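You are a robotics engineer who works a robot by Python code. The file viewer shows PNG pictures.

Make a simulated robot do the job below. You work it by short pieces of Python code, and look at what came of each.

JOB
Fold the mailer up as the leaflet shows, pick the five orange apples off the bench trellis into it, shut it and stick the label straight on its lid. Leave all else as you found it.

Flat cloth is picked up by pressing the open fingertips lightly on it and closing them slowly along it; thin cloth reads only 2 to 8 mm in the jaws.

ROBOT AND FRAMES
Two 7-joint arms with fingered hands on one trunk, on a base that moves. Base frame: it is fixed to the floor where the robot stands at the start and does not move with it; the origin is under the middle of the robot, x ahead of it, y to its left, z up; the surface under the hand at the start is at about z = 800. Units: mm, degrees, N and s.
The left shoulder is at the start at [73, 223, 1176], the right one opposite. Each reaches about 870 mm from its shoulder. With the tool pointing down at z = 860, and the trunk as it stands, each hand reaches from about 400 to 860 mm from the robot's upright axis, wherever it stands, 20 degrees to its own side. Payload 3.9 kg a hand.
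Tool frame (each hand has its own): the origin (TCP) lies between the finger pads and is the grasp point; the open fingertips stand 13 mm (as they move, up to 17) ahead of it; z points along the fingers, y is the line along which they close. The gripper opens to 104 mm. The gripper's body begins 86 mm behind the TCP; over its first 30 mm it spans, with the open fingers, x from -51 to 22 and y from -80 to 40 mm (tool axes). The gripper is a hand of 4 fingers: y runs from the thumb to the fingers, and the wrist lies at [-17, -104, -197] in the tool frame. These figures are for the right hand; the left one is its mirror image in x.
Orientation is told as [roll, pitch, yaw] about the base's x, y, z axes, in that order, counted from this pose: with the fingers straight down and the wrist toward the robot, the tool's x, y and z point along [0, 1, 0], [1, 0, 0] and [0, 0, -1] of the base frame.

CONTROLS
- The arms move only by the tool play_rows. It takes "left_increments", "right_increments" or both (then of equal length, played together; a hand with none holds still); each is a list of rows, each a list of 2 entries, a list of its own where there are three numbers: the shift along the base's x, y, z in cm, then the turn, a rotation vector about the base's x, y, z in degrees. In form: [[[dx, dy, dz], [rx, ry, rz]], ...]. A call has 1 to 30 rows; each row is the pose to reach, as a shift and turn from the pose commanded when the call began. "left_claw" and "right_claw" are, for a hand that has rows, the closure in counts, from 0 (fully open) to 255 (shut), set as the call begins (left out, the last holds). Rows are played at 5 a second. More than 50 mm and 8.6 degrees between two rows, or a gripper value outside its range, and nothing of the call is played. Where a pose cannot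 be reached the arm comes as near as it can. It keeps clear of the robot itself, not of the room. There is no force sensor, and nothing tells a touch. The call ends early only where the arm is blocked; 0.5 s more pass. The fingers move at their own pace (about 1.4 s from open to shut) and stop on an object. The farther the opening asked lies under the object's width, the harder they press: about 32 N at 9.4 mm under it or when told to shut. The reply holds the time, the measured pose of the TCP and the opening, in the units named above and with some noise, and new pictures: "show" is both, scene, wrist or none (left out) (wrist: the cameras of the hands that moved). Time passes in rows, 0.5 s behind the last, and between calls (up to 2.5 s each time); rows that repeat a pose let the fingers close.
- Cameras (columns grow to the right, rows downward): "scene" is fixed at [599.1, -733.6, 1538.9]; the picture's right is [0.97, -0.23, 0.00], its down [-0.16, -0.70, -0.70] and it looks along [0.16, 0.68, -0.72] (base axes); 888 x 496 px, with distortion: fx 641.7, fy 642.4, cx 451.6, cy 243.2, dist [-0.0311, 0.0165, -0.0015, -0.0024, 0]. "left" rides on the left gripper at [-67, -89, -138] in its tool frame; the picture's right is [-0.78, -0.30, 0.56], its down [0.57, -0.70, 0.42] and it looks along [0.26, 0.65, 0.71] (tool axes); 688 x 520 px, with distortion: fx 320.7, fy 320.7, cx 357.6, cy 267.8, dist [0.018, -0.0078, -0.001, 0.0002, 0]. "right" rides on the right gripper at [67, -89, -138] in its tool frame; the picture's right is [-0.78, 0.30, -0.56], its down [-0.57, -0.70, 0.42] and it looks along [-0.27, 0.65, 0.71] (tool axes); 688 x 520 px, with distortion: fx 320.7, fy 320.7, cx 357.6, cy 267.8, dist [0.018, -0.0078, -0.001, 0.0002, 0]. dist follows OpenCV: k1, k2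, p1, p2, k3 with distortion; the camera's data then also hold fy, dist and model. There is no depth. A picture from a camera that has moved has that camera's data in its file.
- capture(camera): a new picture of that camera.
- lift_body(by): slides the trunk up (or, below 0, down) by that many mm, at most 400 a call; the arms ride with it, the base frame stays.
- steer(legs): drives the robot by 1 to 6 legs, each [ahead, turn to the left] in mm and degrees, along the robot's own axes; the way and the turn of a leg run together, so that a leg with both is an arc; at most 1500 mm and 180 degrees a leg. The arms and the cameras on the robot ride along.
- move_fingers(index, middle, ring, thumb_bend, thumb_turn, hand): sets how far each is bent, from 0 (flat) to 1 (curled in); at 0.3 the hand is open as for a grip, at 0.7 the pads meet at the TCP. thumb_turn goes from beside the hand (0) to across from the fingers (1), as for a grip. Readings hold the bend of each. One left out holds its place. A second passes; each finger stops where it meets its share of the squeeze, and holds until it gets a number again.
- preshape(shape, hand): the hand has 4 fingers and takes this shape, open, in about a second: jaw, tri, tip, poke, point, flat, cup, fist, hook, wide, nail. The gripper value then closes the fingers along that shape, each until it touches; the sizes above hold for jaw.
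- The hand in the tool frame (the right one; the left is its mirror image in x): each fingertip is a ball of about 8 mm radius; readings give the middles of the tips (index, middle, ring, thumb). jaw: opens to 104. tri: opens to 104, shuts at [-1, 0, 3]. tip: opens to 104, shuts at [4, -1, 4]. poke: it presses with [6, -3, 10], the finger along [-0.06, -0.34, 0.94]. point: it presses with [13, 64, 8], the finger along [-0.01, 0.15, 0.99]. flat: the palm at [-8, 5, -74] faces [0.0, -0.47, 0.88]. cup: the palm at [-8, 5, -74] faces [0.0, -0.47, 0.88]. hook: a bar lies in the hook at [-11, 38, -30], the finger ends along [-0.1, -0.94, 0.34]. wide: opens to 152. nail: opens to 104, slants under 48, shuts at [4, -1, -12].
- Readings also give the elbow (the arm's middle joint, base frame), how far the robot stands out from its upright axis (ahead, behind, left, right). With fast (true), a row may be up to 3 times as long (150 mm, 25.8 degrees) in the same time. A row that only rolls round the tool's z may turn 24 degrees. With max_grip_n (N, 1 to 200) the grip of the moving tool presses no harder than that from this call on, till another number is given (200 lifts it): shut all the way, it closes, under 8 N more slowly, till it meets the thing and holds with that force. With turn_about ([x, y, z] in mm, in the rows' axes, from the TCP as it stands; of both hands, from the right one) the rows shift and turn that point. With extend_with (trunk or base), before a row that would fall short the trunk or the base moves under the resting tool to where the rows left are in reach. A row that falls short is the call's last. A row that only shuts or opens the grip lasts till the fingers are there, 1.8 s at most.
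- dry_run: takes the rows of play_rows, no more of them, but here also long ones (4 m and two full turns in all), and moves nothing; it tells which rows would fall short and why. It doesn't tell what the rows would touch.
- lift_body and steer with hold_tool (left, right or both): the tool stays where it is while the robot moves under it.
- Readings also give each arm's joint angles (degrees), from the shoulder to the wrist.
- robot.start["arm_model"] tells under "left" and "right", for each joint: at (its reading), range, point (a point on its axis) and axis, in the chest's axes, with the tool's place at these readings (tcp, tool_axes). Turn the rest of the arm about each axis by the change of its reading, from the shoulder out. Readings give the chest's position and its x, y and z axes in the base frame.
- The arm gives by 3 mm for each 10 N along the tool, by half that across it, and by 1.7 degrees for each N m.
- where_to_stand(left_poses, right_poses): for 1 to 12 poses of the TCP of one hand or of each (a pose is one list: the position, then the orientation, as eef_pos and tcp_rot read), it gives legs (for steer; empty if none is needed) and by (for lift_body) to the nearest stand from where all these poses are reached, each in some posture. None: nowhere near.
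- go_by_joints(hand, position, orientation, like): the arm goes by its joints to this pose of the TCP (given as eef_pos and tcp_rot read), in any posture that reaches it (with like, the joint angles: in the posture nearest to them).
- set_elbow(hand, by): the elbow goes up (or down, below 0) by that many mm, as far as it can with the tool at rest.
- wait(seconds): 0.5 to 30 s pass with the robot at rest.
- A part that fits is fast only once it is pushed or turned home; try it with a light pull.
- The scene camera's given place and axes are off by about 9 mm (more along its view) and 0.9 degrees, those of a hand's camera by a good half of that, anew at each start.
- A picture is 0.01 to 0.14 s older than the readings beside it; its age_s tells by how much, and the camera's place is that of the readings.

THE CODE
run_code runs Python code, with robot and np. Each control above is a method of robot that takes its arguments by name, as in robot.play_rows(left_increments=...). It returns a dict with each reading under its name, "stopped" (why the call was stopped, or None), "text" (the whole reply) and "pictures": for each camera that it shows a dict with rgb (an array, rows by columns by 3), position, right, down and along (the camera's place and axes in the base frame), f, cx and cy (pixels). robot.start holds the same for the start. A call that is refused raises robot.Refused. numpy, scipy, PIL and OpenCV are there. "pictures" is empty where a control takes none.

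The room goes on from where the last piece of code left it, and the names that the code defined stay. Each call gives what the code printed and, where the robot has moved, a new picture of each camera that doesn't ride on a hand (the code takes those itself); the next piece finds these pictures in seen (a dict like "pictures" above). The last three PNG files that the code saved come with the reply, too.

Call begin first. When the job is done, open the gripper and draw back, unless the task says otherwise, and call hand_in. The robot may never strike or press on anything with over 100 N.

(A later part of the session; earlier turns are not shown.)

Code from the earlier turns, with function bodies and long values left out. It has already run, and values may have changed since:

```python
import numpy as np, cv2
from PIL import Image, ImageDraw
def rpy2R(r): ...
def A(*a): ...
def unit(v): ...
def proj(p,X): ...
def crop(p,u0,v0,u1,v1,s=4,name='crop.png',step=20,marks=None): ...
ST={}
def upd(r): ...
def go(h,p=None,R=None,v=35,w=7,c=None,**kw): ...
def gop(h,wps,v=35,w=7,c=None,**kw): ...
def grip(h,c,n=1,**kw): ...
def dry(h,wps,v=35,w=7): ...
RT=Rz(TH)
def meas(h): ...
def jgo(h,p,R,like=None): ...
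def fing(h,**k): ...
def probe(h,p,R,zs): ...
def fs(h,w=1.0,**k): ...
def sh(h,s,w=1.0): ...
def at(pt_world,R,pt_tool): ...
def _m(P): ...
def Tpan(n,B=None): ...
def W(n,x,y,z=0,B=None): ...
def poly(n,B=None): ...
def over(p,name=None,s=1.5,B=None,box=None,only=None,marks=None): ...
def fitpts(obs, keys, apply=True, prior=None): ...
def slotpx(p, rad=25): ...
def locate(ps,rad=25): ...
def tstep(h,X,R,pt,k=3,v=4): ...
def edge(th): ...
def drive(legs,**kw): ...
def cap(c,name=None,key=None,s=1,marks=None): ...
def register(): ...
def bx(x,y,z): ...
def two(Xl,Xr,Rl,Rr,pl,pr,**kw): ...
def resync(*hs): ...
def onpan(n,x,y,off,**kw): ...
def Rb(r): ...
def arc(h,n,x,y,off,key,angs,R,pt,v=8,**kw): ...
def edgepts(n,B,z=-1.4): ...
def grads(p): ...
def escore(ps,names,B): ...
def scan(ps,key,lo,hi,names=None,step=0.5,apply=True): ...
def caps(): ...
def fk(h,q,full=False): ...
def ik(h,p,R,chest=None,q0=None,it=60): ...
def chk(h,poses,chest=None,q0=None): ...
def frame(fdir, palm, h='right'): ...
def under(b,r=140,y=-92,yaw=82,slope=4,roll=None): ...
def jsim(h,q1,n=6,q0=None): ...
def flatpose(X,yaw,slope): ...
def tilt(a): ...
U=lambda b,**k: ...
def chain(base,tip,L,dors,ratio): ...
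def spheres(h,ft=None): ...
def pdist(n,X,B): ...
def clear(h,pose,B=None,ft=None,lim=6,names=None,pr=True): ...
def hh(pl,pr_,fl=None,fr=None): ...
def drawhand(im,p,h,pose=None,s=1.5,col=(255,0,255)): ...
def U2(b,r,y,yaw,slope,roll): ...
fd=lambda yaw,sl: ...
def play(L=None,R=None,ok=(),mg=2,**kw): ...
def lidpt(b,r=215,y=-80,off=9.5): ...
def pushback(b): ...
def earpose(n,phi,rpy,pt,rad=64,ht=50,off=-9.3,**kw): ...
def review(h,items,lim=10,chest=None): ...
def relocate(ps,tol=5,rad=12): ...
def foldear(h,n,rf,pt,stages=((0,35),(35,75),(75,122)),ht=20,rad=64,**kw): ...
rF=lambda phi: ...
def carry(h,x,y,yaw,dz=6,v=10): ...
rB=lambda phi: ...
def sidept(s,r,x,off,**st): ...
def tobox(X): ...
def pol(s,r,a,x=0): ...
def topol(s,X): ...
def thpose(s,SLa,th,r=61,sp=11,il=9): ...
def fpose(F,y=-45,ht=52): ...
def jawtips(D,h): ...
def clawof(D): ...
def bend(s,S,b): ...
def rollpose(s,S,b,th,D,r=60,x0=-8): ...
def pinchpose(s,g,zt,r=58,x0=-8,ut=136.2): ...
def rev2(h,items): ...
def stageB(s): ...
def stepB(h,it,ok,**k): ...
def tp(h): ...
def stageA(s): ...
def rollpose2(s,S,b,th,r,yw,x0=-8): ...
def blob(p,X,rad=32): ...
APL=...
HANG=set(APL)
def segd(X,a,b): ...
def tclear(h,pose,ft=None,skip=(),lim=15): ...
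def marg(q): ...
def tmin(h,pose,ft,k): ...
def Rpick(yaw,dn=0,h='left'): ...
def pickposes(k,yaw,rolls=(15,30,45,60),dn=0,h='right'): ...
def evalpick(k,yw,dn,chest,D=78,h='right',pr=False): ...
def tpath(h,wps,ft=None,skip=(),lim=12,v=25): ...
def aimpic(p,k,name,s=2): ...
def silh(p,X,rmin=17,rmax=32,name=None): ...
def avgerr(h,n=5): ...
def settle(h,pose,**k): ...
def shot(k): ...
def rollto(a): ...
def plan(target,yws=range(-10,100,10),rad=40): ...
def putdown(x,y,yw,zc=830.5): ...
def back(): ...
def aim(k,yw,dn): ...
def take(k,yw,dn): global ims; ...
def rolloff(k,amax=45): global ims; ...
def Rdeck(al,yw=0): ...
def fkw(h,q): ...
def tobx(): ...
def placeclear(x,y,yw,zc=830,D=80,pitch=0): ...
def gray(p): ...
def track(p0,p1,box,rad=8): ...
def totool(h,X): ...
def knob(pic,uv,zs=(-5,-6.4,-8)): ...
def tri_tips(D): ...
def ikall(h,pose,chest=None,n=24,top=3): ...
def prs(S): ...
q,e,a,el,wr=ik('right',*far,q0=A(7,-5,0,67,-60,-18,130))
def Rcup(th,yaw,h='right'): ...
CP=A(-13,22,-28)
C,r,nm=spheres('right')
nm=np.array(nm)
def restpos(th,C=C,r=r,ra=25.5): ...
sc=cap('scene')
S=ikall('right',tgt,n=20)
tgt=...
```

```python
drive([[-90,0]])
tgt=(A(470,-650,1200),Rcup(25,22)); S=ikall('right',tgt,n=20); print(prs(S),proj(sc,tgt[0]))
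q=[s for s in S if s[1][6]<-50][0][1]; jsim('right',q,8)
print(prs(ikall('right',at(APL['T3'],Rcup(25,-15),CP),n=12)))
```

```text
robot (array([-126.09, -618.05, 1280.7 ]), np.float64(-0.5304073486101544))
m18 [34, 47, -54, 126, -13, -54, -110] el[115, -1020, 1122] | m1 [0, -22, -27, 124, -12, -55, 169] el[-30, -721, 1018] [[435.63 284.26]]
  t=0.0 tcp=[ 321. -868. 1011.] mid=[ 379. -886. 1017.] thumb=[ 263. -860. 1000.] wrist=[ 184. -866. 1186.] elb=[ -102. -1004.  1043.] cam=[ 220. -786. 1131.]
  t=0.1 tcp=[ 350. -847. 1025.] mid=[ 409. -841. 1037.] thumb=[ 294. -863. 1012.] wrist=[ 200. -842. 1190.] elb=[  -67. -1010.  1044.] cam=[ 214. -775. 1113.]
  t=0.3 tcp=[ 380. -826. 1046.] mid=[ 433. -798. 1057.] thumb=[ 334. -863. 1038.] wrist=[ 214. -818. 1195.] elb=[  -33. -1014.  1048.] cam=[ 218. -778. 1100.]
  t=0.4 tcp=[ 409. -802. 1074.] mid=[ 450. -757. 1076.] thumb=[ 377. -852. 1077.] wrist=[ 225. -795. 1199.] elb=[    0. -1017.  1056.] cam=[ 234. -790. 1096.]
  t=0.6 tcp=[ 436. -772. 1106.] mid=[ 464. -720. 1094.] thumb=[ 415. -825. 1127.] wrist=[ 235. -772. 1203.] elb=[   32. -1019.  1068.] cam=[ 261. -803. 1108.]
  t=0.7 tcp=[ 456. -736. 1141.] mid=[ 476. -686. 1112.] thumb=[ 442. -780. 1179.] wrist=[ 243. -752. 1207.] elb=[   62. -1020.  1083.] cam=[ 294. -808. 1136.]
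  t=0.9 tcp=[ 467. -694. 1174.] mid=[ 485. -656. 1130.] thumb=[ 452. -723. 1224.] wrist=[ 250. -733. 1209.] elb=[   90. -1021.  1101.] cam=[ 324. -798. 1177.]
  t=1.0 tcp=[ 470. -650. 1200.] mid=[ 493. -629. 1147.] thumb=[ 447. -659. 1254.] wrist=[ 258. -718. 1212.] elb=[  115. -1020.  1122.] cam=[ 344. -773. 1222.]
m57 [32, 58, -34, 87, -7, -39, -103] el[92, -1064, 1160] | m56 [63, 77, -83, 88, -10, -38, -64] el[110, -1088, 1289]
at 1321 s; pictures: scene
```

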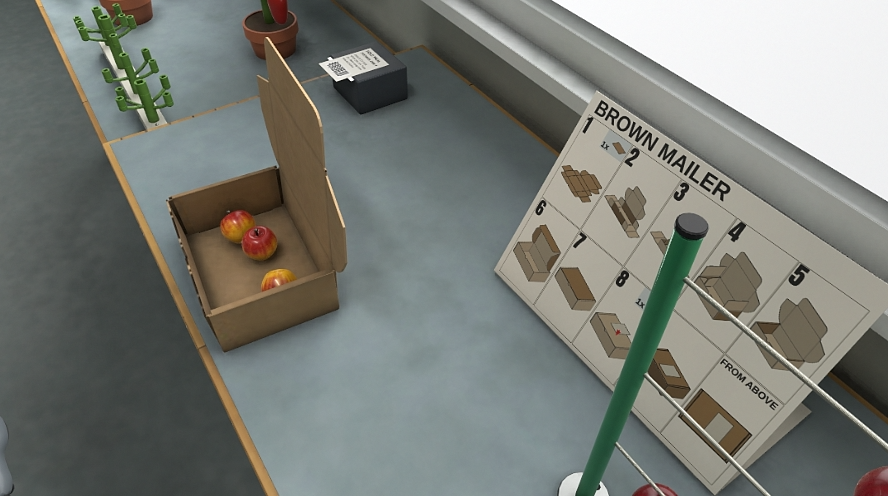

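```python
jgo('right',*tgt,like=list(q)); upd(robot.wait(seconds=.6)); s1=cap('scene'); m1=meas('right')
def handover(s,m,name,box,k=4):
    C,r,nm=spheres('right'); nm=np.array(nm); im=crop(s,*box,k,None,None).copy()
    for n,col in (('idx',(255,0,0)),('mid',(0,255,0)),('ring',(0,128,255)),('th',(255,255,0))):
        for j in '123':
            U=(proj(s,m[0]+C[nm==n+j][[0,-1]]@m[1].T)-A(*box[:2])+.5)*k
            cv2.line(im,tuple(U[0].astype(int).tolist()),tuple(U[1].astype(int).tolist()),col,1); cv2.circle(im,tuple(U[1].astype(int).tolist()),3,col,-1)
    if name: Image.fromarray(im).save(name)
    return im
handover(s1,m1,'a.png',(290,180,520,400))
```

```text
R p=[ 470.35 -650.29 1200.  ] rpy=[179.8  65.1  21.9] err=[ 0.35 -0.29 -0.  ] aerr=0.2 gap=103.9 j=[72, 64, -92, 126, -16, -55, -72] elb=[164, -1042, 1291] t=1324.1
at 1325 s; pictures: scene, a.png
```

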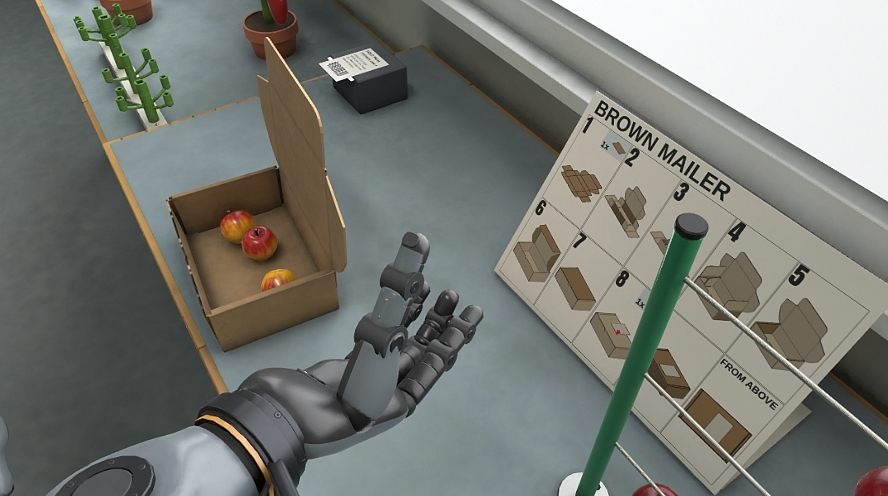

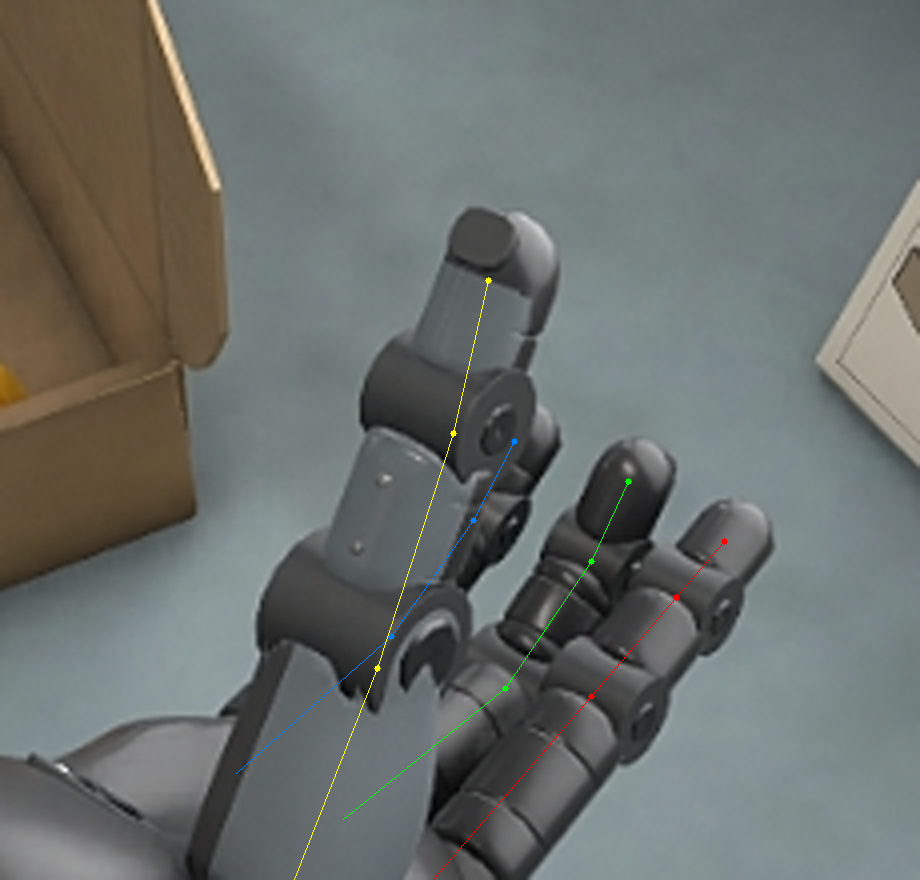

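```python
P=A(470,-660,1215); xd=unit(sc['position']-P-A(0,0,0)); z0=Rcup(25,22)[:,2]; z=unit(z0-xd*(z0@xd)); Rp=np.array([xd,np.cross(z,xd),z]).T
print(dry('right',[(P,Rp)])[:80],tpath('right',[(P,Rp)],lim=40))
go('right',P,Rp,v=15); upd(robot.wait(seconds=.6)); s2=cap('scene'); m2=meas('right')
handover(s2,m2,'a.png',(300,150,560,400))
```

```text
every row is in reach
right fingertips at the last pose, as now bent (base frame []
  R p=[ 469.93 -659.92 1216.3 ] rpy=[126.7  20.  -58.4] err=[-0.07  0.08  1.3 ] aerr=0.2 gap=103.9 j=[82, 38, -108, 107, -16, -111, -108] elb=[237, -926, 1280] t=1327.1
at 1328 s; pictures: scene, a.png
```

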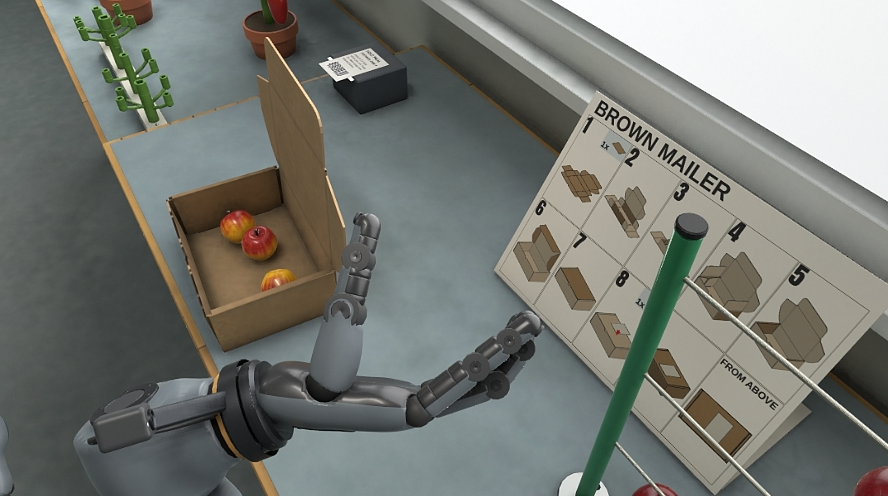

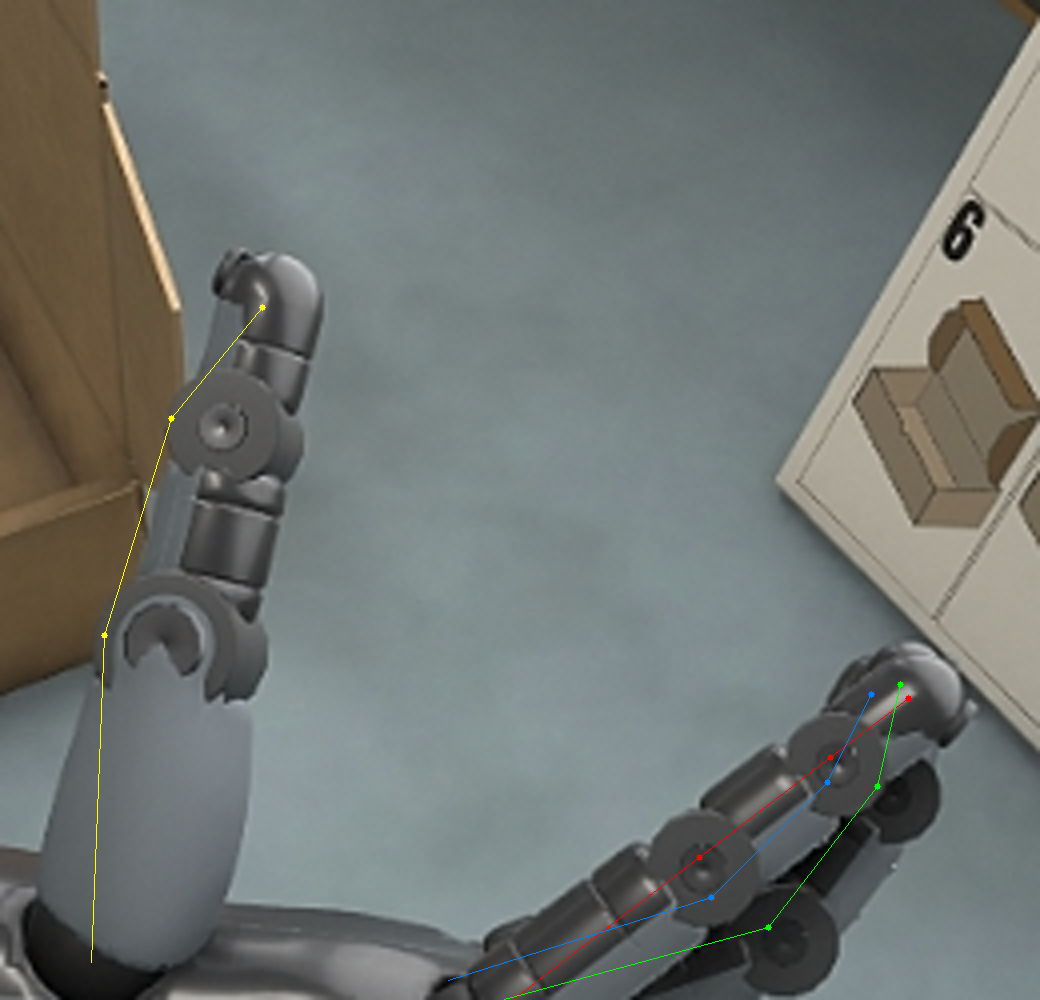

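```python
fs('right',.6,index=.40,middle=.32,ring=.40); out=[]
for tb in (.55,.65,.75,.85):
    fs('right',.6,thumb_bend=tb); s=cap('scene'); out.append(crop(s,310,190,560,430,3,None,None))
Image.fromarray(np.vstack([np.hstack(out[:2]),np.hstack(out[2:])])).resize((1200,1152)).save('a.png')
```

```text
{'index': 0.4, 'middle': 0.32, 'ring': 0.4} [0.4, 0.32, 0.4, 0.34, 0.98] [[11.0, 45.7, 3.8], [-11.6, 56.9, 4.2], [-34.7, 45.6, 0.4], [0.1, -59.9, 0.5]]
{'thumb_bend': 0.55} [0.4, 0.32, 0.4, 0.48, 0.98] [[11.0, 45.7, 3.8], [-11.6, 56.9, 4.2], [-34.7, 45.6, 0.4], [4.3, -29.0, 3.6]]
{'thumb_bend': 0.65} [0.4, 0.32, 0.4, 0.66, 0.98] [[11.0, 45.7, 3.8], [-11.6, 56.9, 4.2], [-34.7, 45.6, 0.4], [6.1, -15.7, 3.6]]
{'thumb_bend': 0.75} [0.4, 0.32, 0.4, 0.76, 0.98] [[11.0, 45.7, 3.8], [-11.6, 56.9, 4.2], [-34.7, 45.6, 0.4], [7.6, 0.1, 0.0]]
{'thumb_bend': 0.85} [0.4, 0.32, 0.4, 0.86, 0.98] [[11.0, 45.7, 3.8], [-11.6, 56.9, 4.2], [-34.7, 45.6, 0.4], [10.8, 16.9, -9.5]]
at 1335 s; pictures: scene, a.png
```

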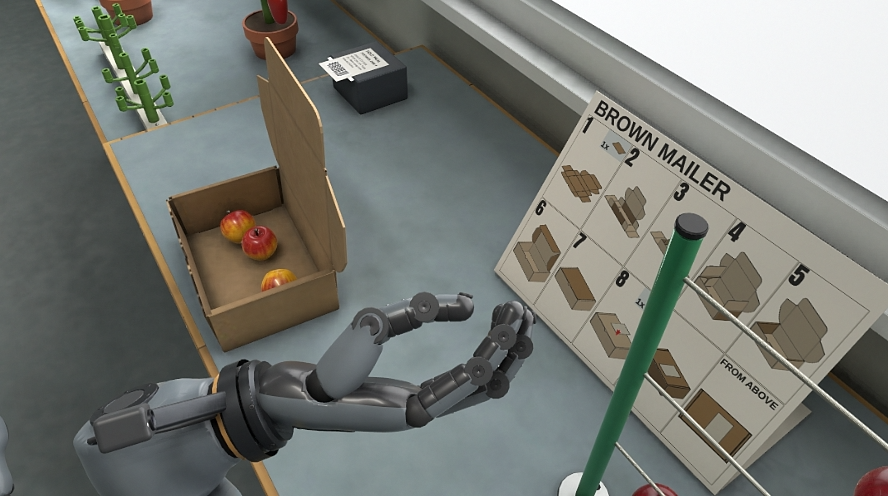

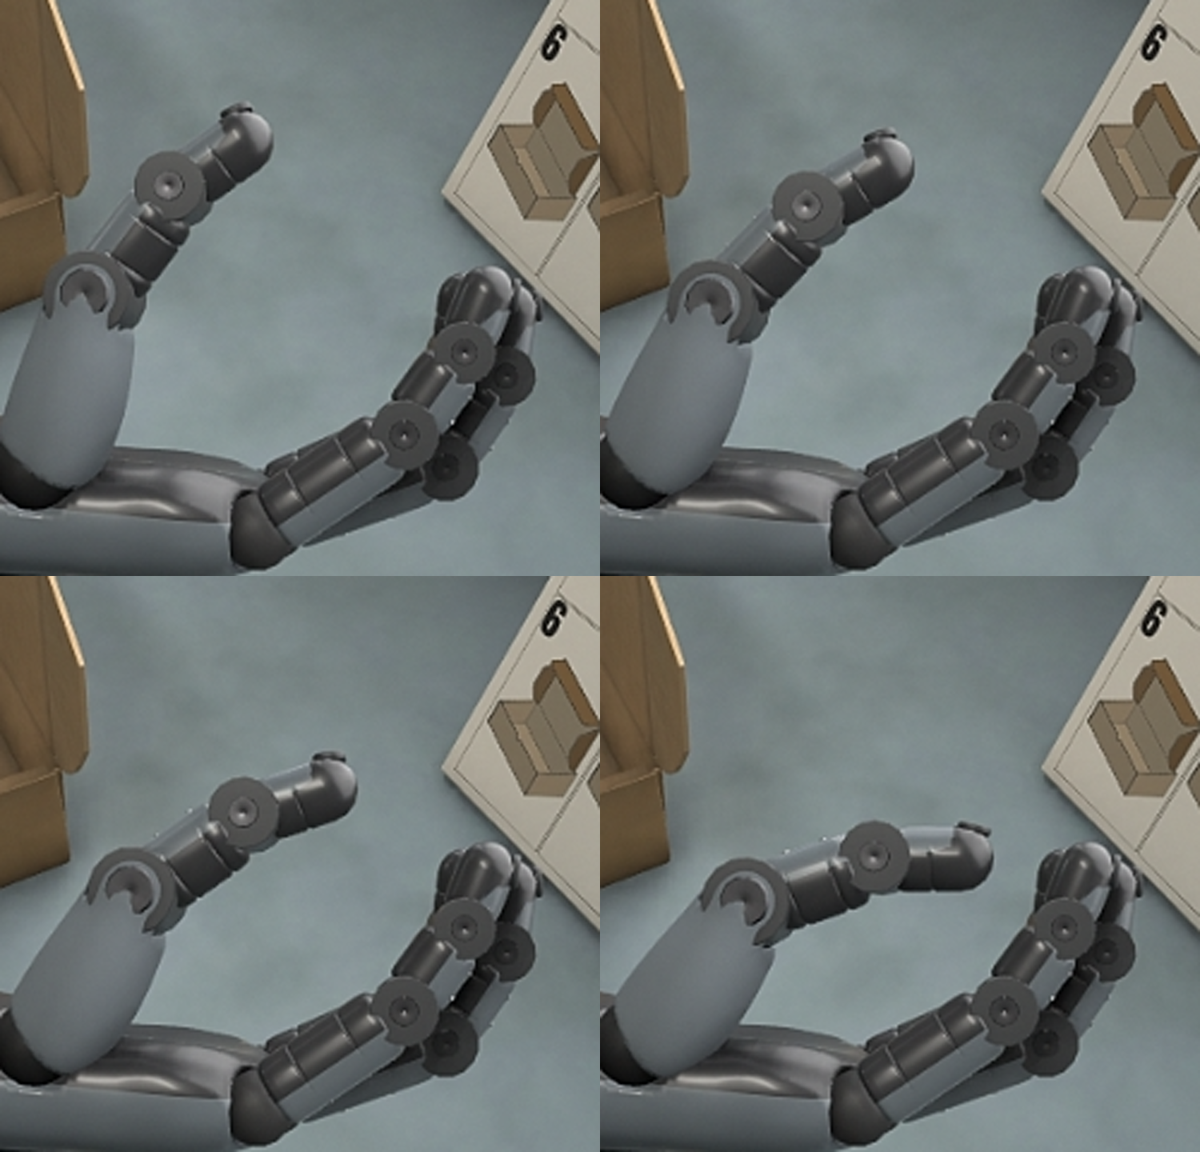

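```python
fs('right',.6,thumb_bend=.62,thumb_turn=1.0,index=.37,middle=.335,ring=.41); TC=np.array(ST['right_fingertips'])
fs('right',.6,thumb_bend=.45)
CP=A(-7,16,0)
def apgap(cp,T=None):
    T=np.array(ST['right_fingertips'] if T is None else T); return np.round(np.linalg.norm(T-cp,axis=1)-34,1)
print(apgap(CP,TC))
R3=Rcup(33,-12)
wps=[at(APL['T3'],R3,CP+A(0,*d)) for d in ((-3,170),(-3,80),(-7,30),(-7,0),(0,0))]
for w in wps: print(np.round(w[0]),tclear('right',w,lim=25),prs(ikall('right',w,n=6,top=1)))
mid=(A(440,-800,1170),Rcup(25,5))
print(dry('right',[mid]+wps)[:100]); print(tpath('right',[mid,wps[0]],lim=50))
```

```text
{'thumb_bend': 0.62, 'thumb_turn': 1.0, 'index': 0.37, 'middle': 0.335, 'ring': 0.41} [0.37, 0.33, 0.41, 0.48, 1.0] [[11.1, 49.9, 3.9], [-11.5, 55.1, 4.0], [-34.7, 45.6, 0.4], [0.0, -18.4, 2.9]]
{'thumb_bend': 0.45} [0.37, 0.33, 0.41, 0.44, 0.99] [[11.1, 49.9, 3.9], [-11.5, 55.1, 4.0], [-34.7, 45.6, 0.4], [-0.1, -40.2, 2.7]]
[4.6 5.6 6.5 1.2]
[  475. -1004.  1075.]  m42 [-8, 40, -14, 102, -57, -28, -84] el[-72, -1022, 1056]
[  548. -1020.  1124.]  m49 [10, 54, -26, 95, -42, -34, -80] el[9, -1067, 1113]
[  592. -1029.  1148.] wire1073:mid2=6 T3:idx3=19 m56 [19, 53, -27, 88, -36, -31, -85] el[46, -1058, 1119]
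[  616. -1034.  1164.] wire1073:mid1=7 T3:idx3=12 wire1193:th3=18 m61 [25, 55, -32, 83, -33, -31, -83] el[70, -1061, 1140]
[  613. -1033.  1170.] T3:idx3=6 wire1073:mid1=13 wire1193:th3=23 m59 [24, 54, -30, 85, -31, -31, -87] el[66, -1058, 1133]
every row is in reach
right fingertips at the last pose, as now bent (base frame): [[961.0, -768.0, 
[]
at 1338 s; pictures: scene
```

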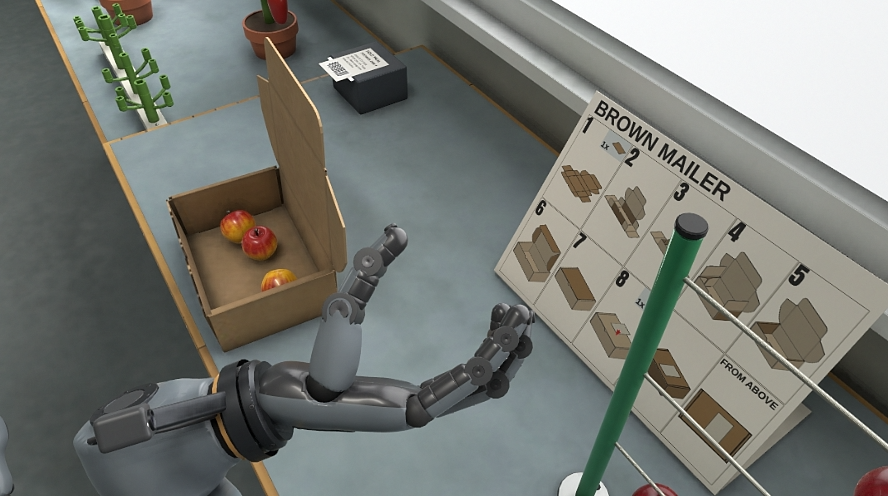

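```python
CP=A(-6,16,0); wps=[at(APL['T3'],R3,CP+A(0,*d)) for d in ((-2,170),(-2,80),(-2,30),(-2,0),(0,0))]
gop('right',[mid,wps[0]],v=20); upd(robot.wait(seconds=.6)); V0=cap('right')
go('right',*wps[1],v=12); upd(robot.wait(seconds=.6)); V1=cap('right'); print(ST['right_fingertips'])
Image.fromarray(np.hstack([silh(p,APL['T3']) for p in (V0,V1)]+[silh(V0,APL['T2'])])).resize((1440,480)).save('a.png')
Image.fromarray(V1['rgb']).resize((1032,780)).save('b.png')
for q_ in (V0,V1):
    st=q_['st']; P=RT.T@np.array(st['right_eef_pos']); Rr=RT.T@rpy2R(st['right_tcp_rot']); print((q_['position']-P)@Rr,q_['position'])
```

```text
R p=[  475.62 -1002.75  1075.6 ] rpy=[179.9  57.1 -12.1] err=[ 1.29  0.09 -0.25] aerr=0.1 gap=77.1 j=[56, 84, -103, 107, -42, -63, -36] elb=[67, -1108, 1285] t=1343.1
  R p=[  548.99 -1017.53  1124.3 ] rpy=[179.7  57.1 -12.2] err=[ 0.83  1.   -0.57] aerr=0.2 gap=77.1 j=[62, 82, -99, 98, -36, -53, -38] elb=[86, -1101, 1296] t=1345.7
[[11.1, 49.9, 3.9], [-11.5, 55.1, 4.0], [-34.7, 45.6, 0.4], [-0.1, -40.2, 2.7]]
[  70.25  -95.07 -143.41] [  292.54 -1035.01  1078.46]
[  71.15  -95.97 -142.94] [  365.99 -1051.62  1127.47]
at 1346 s; pictures: scene, a.png, b.png
```

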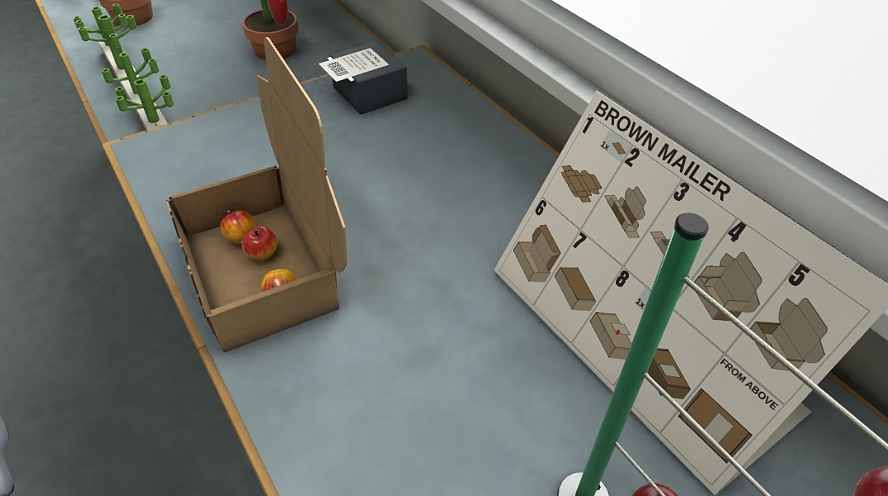

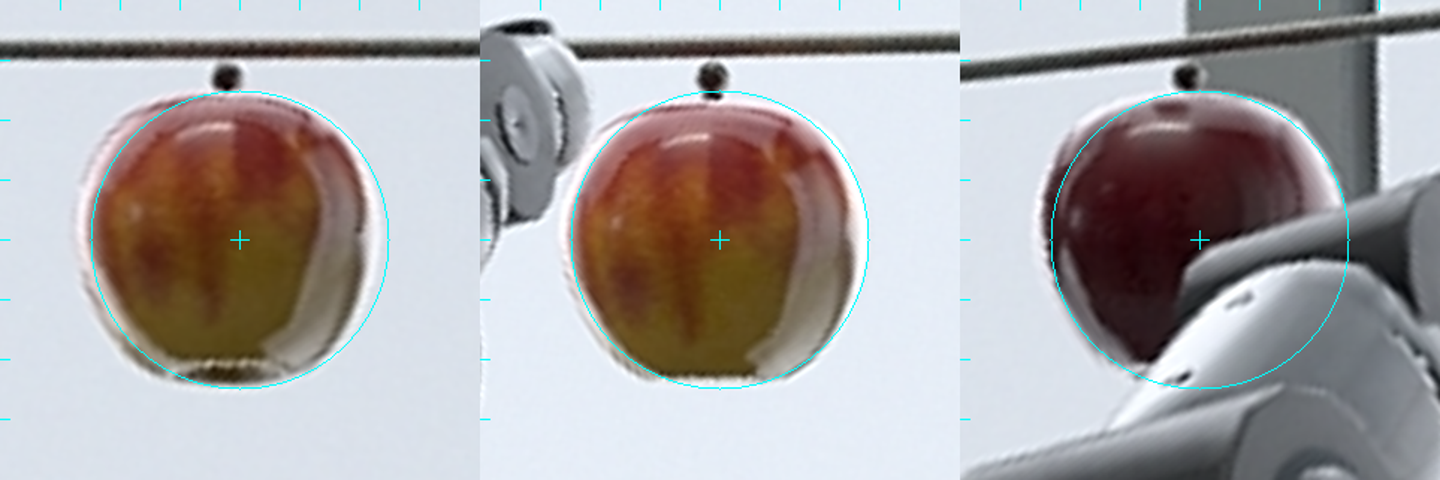

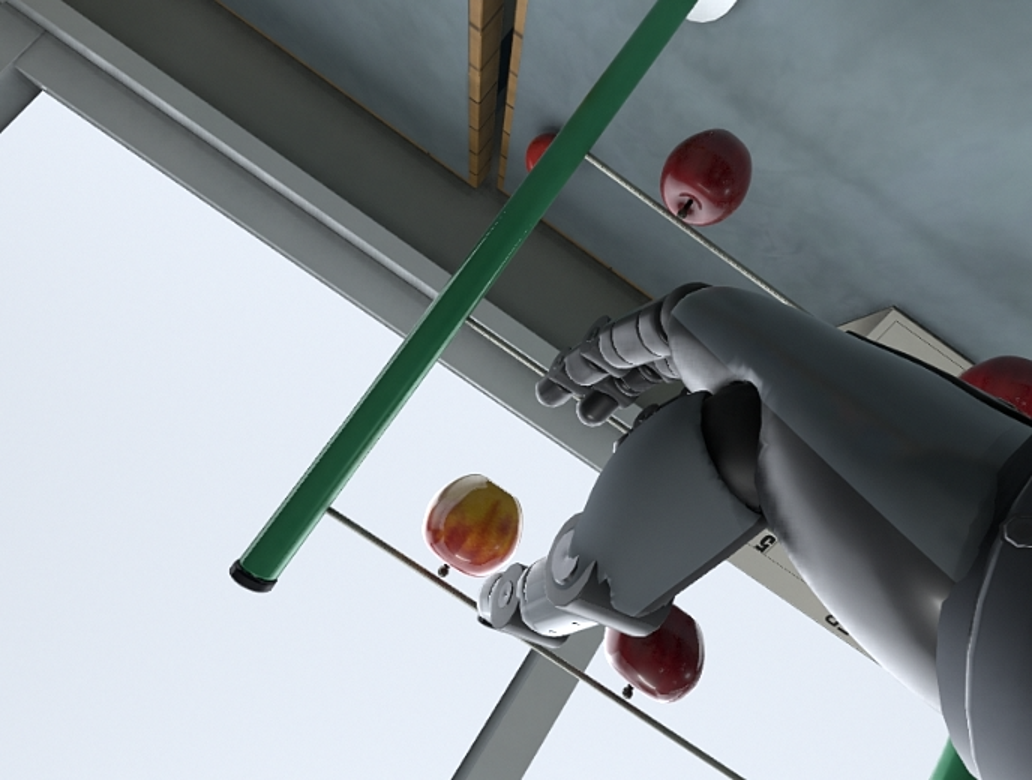

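```python
APL['T3']=APL['T3']+A(0,1.3,-.5)
wps=[at(APL['T3'],R3,CP+A(0,*d)) for d in ((-2,170),(-2,80),(-3,35),(-3,0),(0,0))]
go('right',*wps[2],v=6,max_grip_n=4); upd(robot.wait(seconds=.6)); V2=cap('right')
go('right',*wps[3],v=4); upd(robot.wait(seconds=.8)); V3=cap('right'); print(ST['right_fingertips'],totool('right',APL['T3']))
Image.fromarray(np.hstack([silh(p,APL['T3']) for p in (V2,V3)])).resize((1200,600)).save('a.png')
crop(V3,280,220,460,440,5,'b.png',20)
for q_ in (V2,V3):
    st=q_['st']; P=RT.T@np.array(st['right_eef_pos']); Rr=RT.T@rpy2R(st['right_tcp_rot']); print((q_['position']-P)@Rr)
```

```text
R p=[  584.9 -1025.6  1148.2] rpy=[179.7  57.2 -12.3] err=[-0.72 -0.4   0.16] aerr=0.3 gap=77.1 j=[64, 79, -97, 92, -33, -47, -40] elb=[101, -1093, 1296] t=1348.3
  R p=[  614.16 -1031.46  1167.6 ] rpy=[179.9  57.2 -12.3] err=[-0.17 -0.16  0.5 ] aerr=0.3 gap=77.1 j=[66, 77, -96, 87, -31, -43, -41] elb=[110, -1086, 1296] t=1351.6
[[11.1, 49.9, 3.9], [-11.5, 55.1, 4.0], [-34.7, 45.6, 0.4], [-0.1, -40.2, 2.7]] [-6.11 13.44  0.  ]
[  70.41  -93.6  -141.54]
[  72.39  -94.31 -143.2 ]
at 1352 s; pictures: scene, a.png, b.png
```

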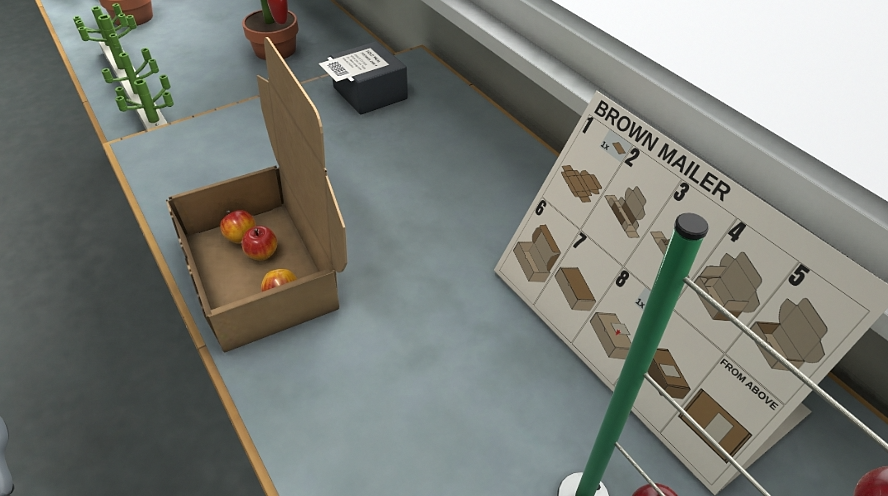

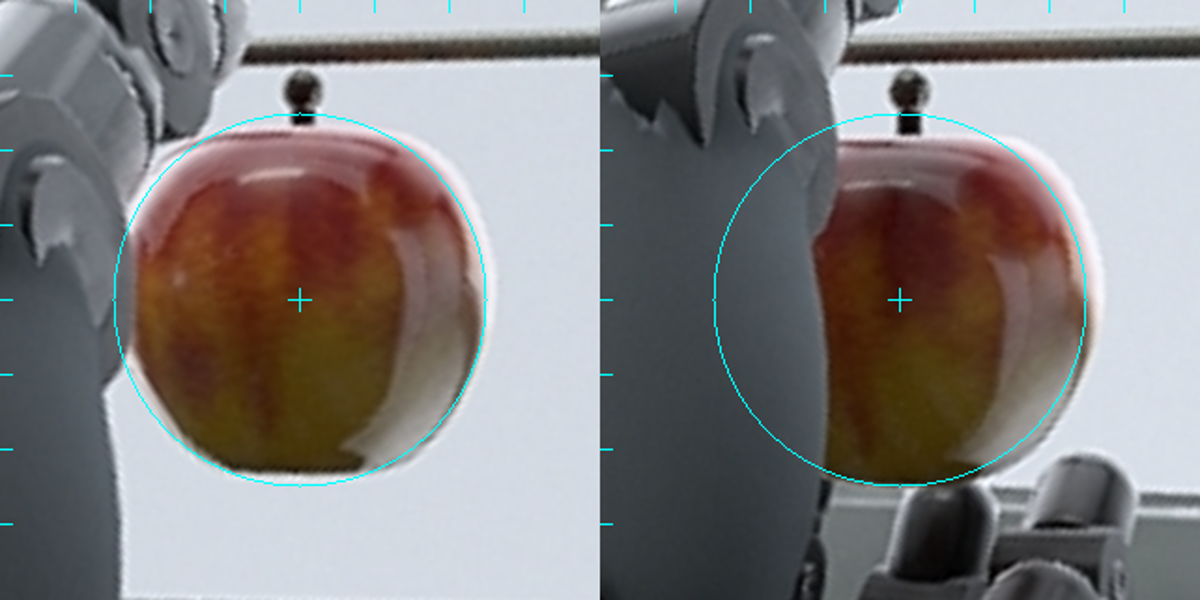

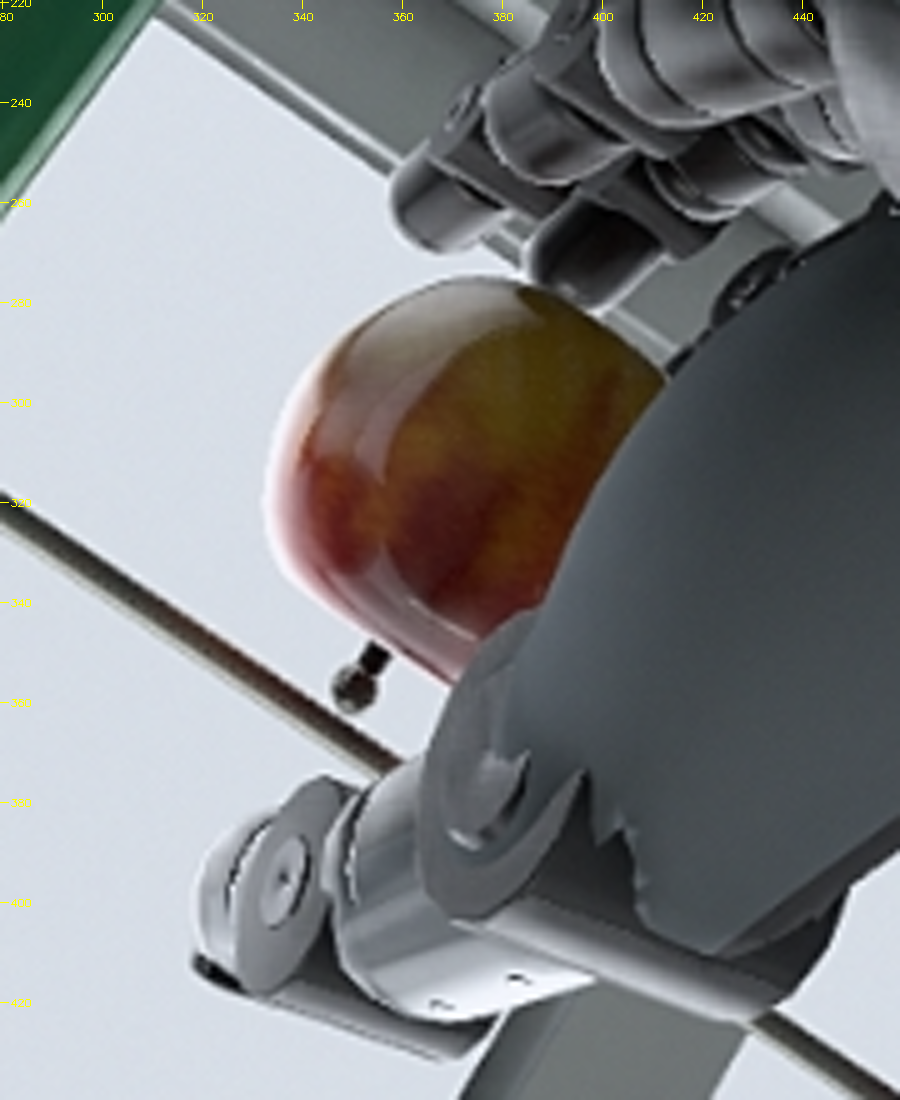

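```python
go('right',*wps[4],v=2); 
fs('right',1.5,thumb_bend=.58,thumb_turn=1.0); V4=cap('right'); print(totool('right',APL['T3']),apgap(totool('right',APL['T3'])))
Image.fromarray(silh(V4,APL['T3'])).resize((700,700)).save('a.png')
```

```text
R p=[  613.41 -1031.19  1169.6 ] rpy=[179.7  57.1 -12.2] err=[ 0.68 -0.23 -0.02] aerr=0.2 gap=77.1 j=[66, 77, -96, 87, -31, -43, -42] elb=[112, -1087, 1297] t=1353.3
{'thumb_bend': 0.58, 'thumb_turn': 1.0} [0.37, 0.33, 0.41, 0.48, 1.0] [[11.1, 49.9, 3.9], [-11.5, 55.1, 4.0], [-34.7, 45.6, 0.4], [0.1, -27.4, 2.9]]
[-6.85 15.36  0.2 ] [5.1 6.2 7.1 9.4]
at 1356 s; pictures: scene, a.png
```

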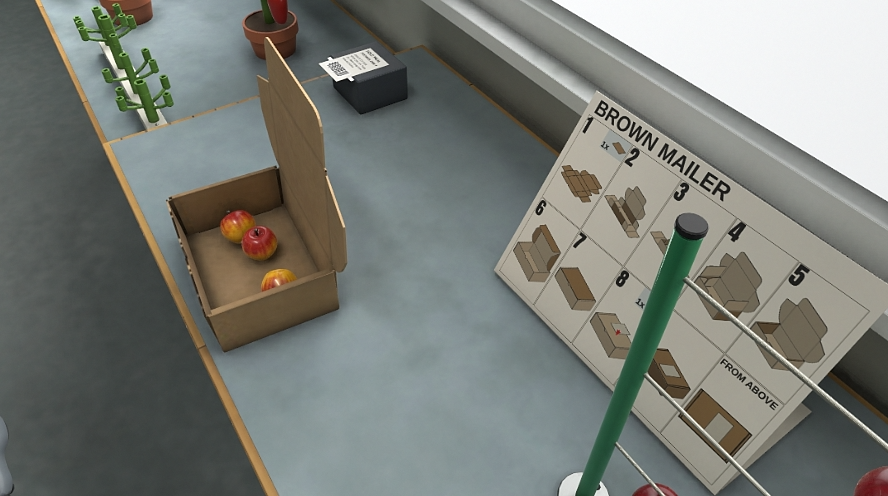

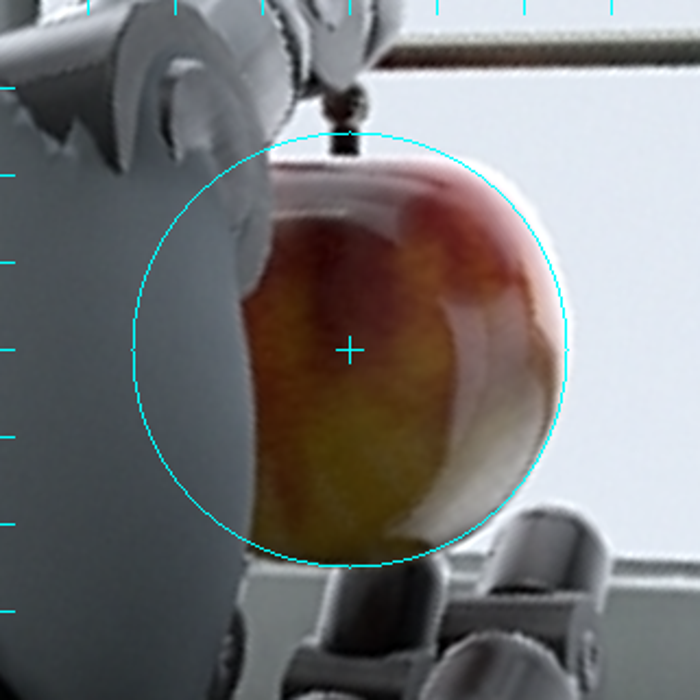

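```python
fs('right',1.2,thumb_bend=.60,thumb_turn=1.0); print(apgap(totool('right',APL['T3']))); V5=cap('right')
fing('right',index=.54,middle=.48,ring=.58,thumb_bend=.78,thumb_turn=1.0); V6=cap('right'); print(ST['right_bend'],ST['right_fingertips'],apgap(totool('right',APL['T3'])))
upd(robot.wait(seconds=1.5)); V7=cap('right'); print(ST['right_bend'],ST['right_fingertips'],apgap(totool('right',APL['T3'])))
Image.fromarray(np.hstack([crop(v,300,230,460,420,3,None,None) for v in (V5,V6,V7)])).save('a.png')
```

```text
{'thumb_bend': 0.6, 'thumb_turn': 1.0} [0.37, 0.33, 0.41, 0.48, 1.0] [[11.1, 49.9, 3.9], [-11.5, 55.1, 4.0], [-34.7, 45.6, 0.4], [0.1, -22.2, 3.6]]
[5.1 6.2 7.  4.4]
[0.44, 0.4, 0.48, 0.66, 1.0] [[11.4, 40.8, 5.0], [-10.4, 47.4, 4.0], [-32.7, 36.4, 0.4], [0.7, -10.0, 0.4]] [-2.3 -1.5 -0.6 -7.6]
[0.52, 0.48, 0.56, 0.79, 1.0] [[8.5, 30.4, 5.4], [-11.4, 37.0, 3.9], [-32.1, 27.1, 0.2], [3.3, 5.9, -2.4]] [-12.  -11.8  -6.3 -19.7]
at 1361 s; pictures: scene, a.png
```

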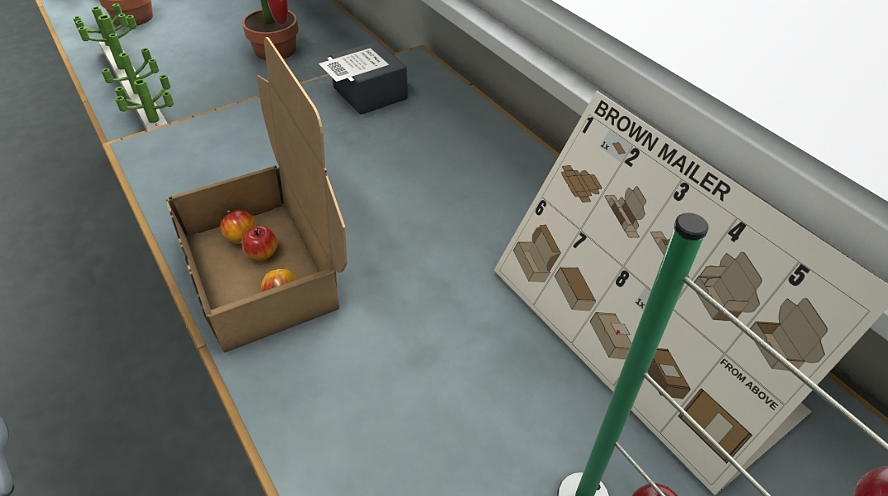

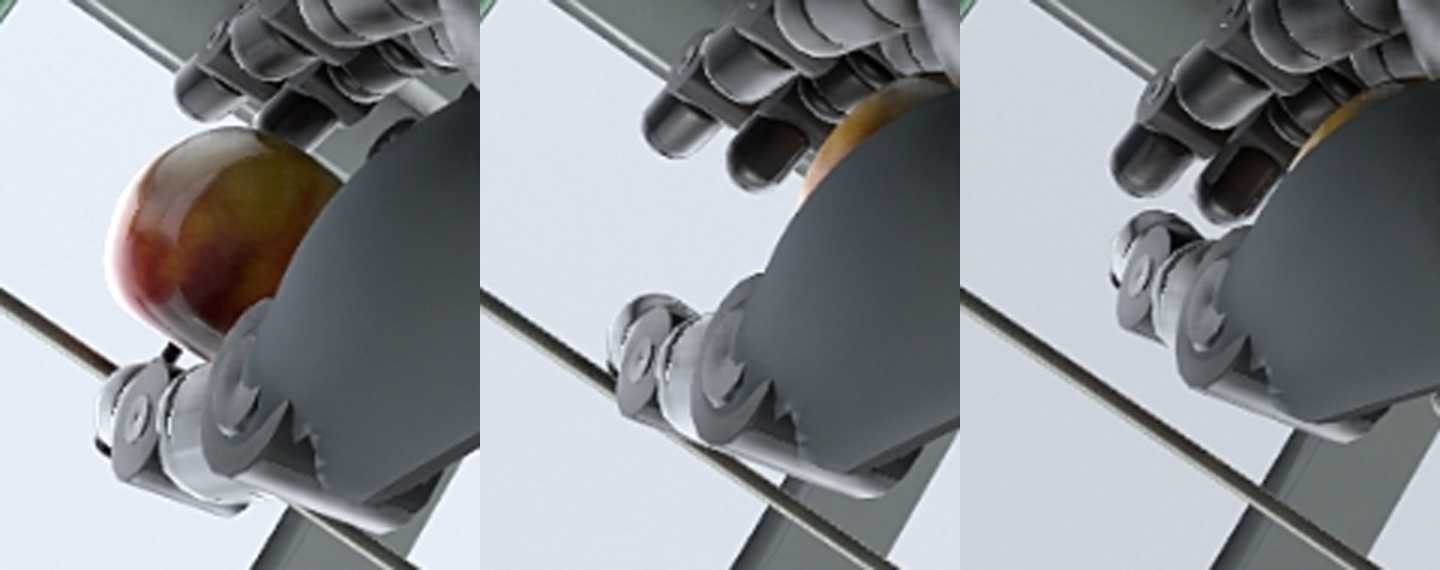

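```python
HANG.discard('T3'); print(tpath('right',[wps[2],wps[1],wps[0]],lim=10))
gop('right',[wps[2],wps[1]],v=5,quiet=True); V8=cap('right'); print(ST['right_fingertips'])
go('right',*wps[0],v=7,quiet=True); V9=cap('right')
Image.fromarray(np.hstack([crop(v,300,230,460,420,3,None,None) for v in (V8,V9)])).save('a.png')
Image.fromarray(V9['rgb']).resize((1032,780)).save('b.png')
```

```text
[]
[[8.5, 30.4, 5.4], [-11.4, 37.0, 3.9], [-31.9, 25.1, -0.2], [2.6, 4.3, -2.0]]
at 1368 s; pictures: scene, a.png, b.png
```

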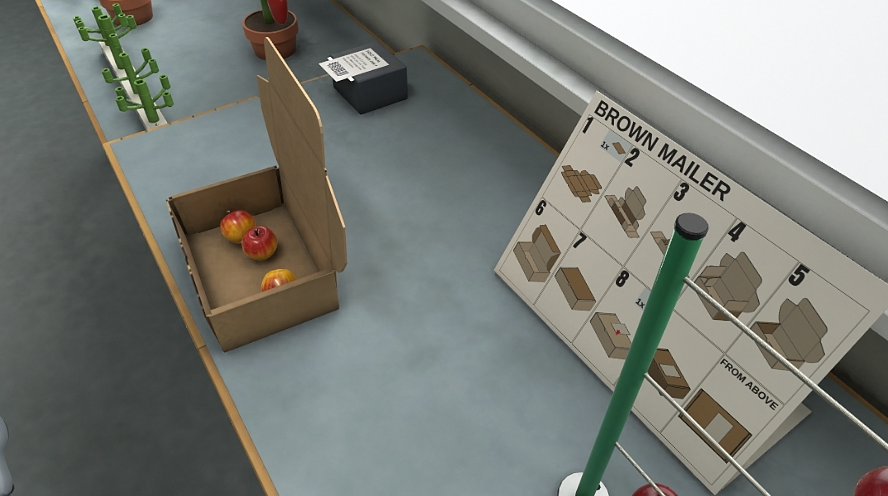

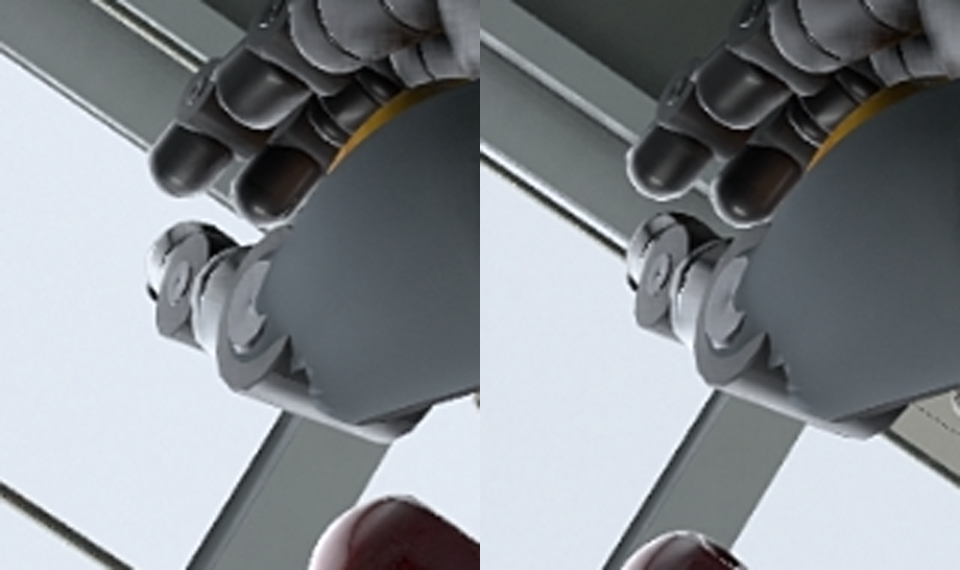

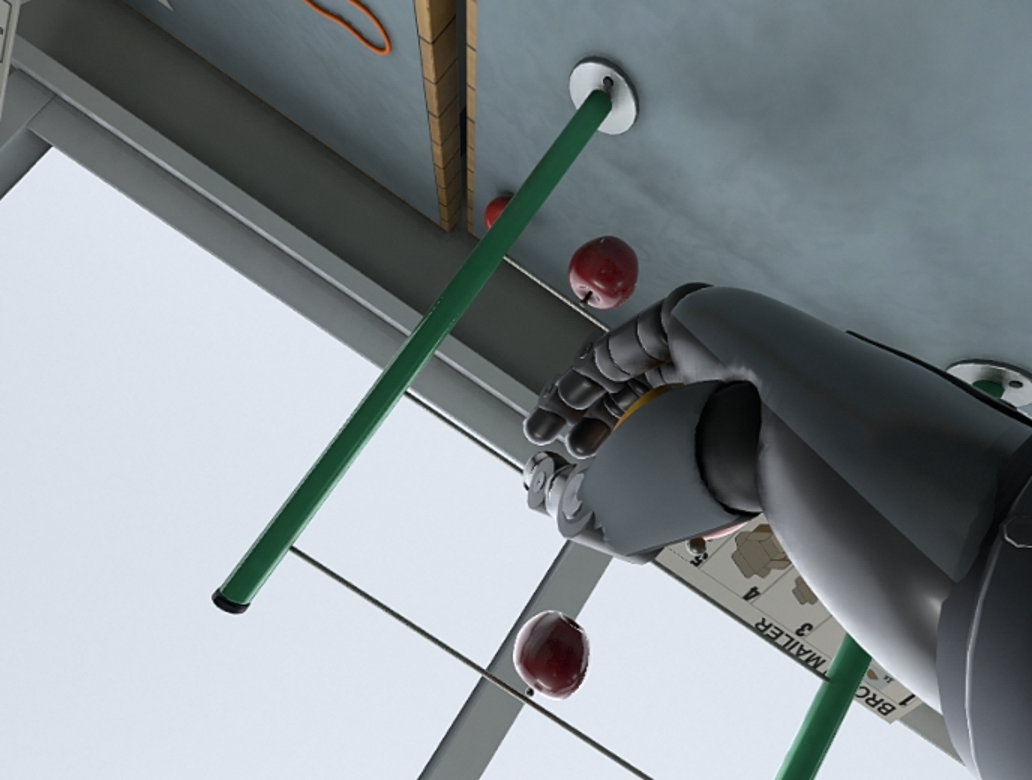

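```python
w=[(A(460,-850,1040),Rcup(33,5)),(A(500,-620,1000),Rcup(33,25))]
print(dry('right',w)[:80],tpath('right',w,lim=40)); print(prs(ikall('right',w[1],n=8,top=2)))
gop('right',w,v=10,w=2); upd(robot.wait(seconds=.6)); s=cap('scene'); m=meas('right'); u=proj(s,m[0])[0].astype(int); print(u,ST['right_fingertips'])
crop(s,u[0]-110,u[1]-60,u[0]+60,min(496,u[1]+110),5,'a.png',20)
```

```text
every row is in reach
right fingertips at the last pose, as now bent (base frame []
m47 [17, 24, -47, 80, -91, -19, -57] el[50, -934, 1037] | m13 [-2, -10, -19, 80, -65, 7, -126] el[-39, -782, 1008]
  R p=[ 499.63 -618.69 1000.3 ] rpy=[-179.9   56.8   24.9] err=[-0.37  1.31  0.3 ] aerr=0.3 gap=11.1 j=[58, 38, -102, 83, -56, -54, -39] elb=[192, -961, 1171] t=1377.0
[446 390] [[8.5, 30.4, 5.4], [-11.4, 37.0, 3.9], [-31.9, 25.1, -0.2], [3.0, 6.0, -2.9]]
at 1378 s; pictures: scene, a.png
```

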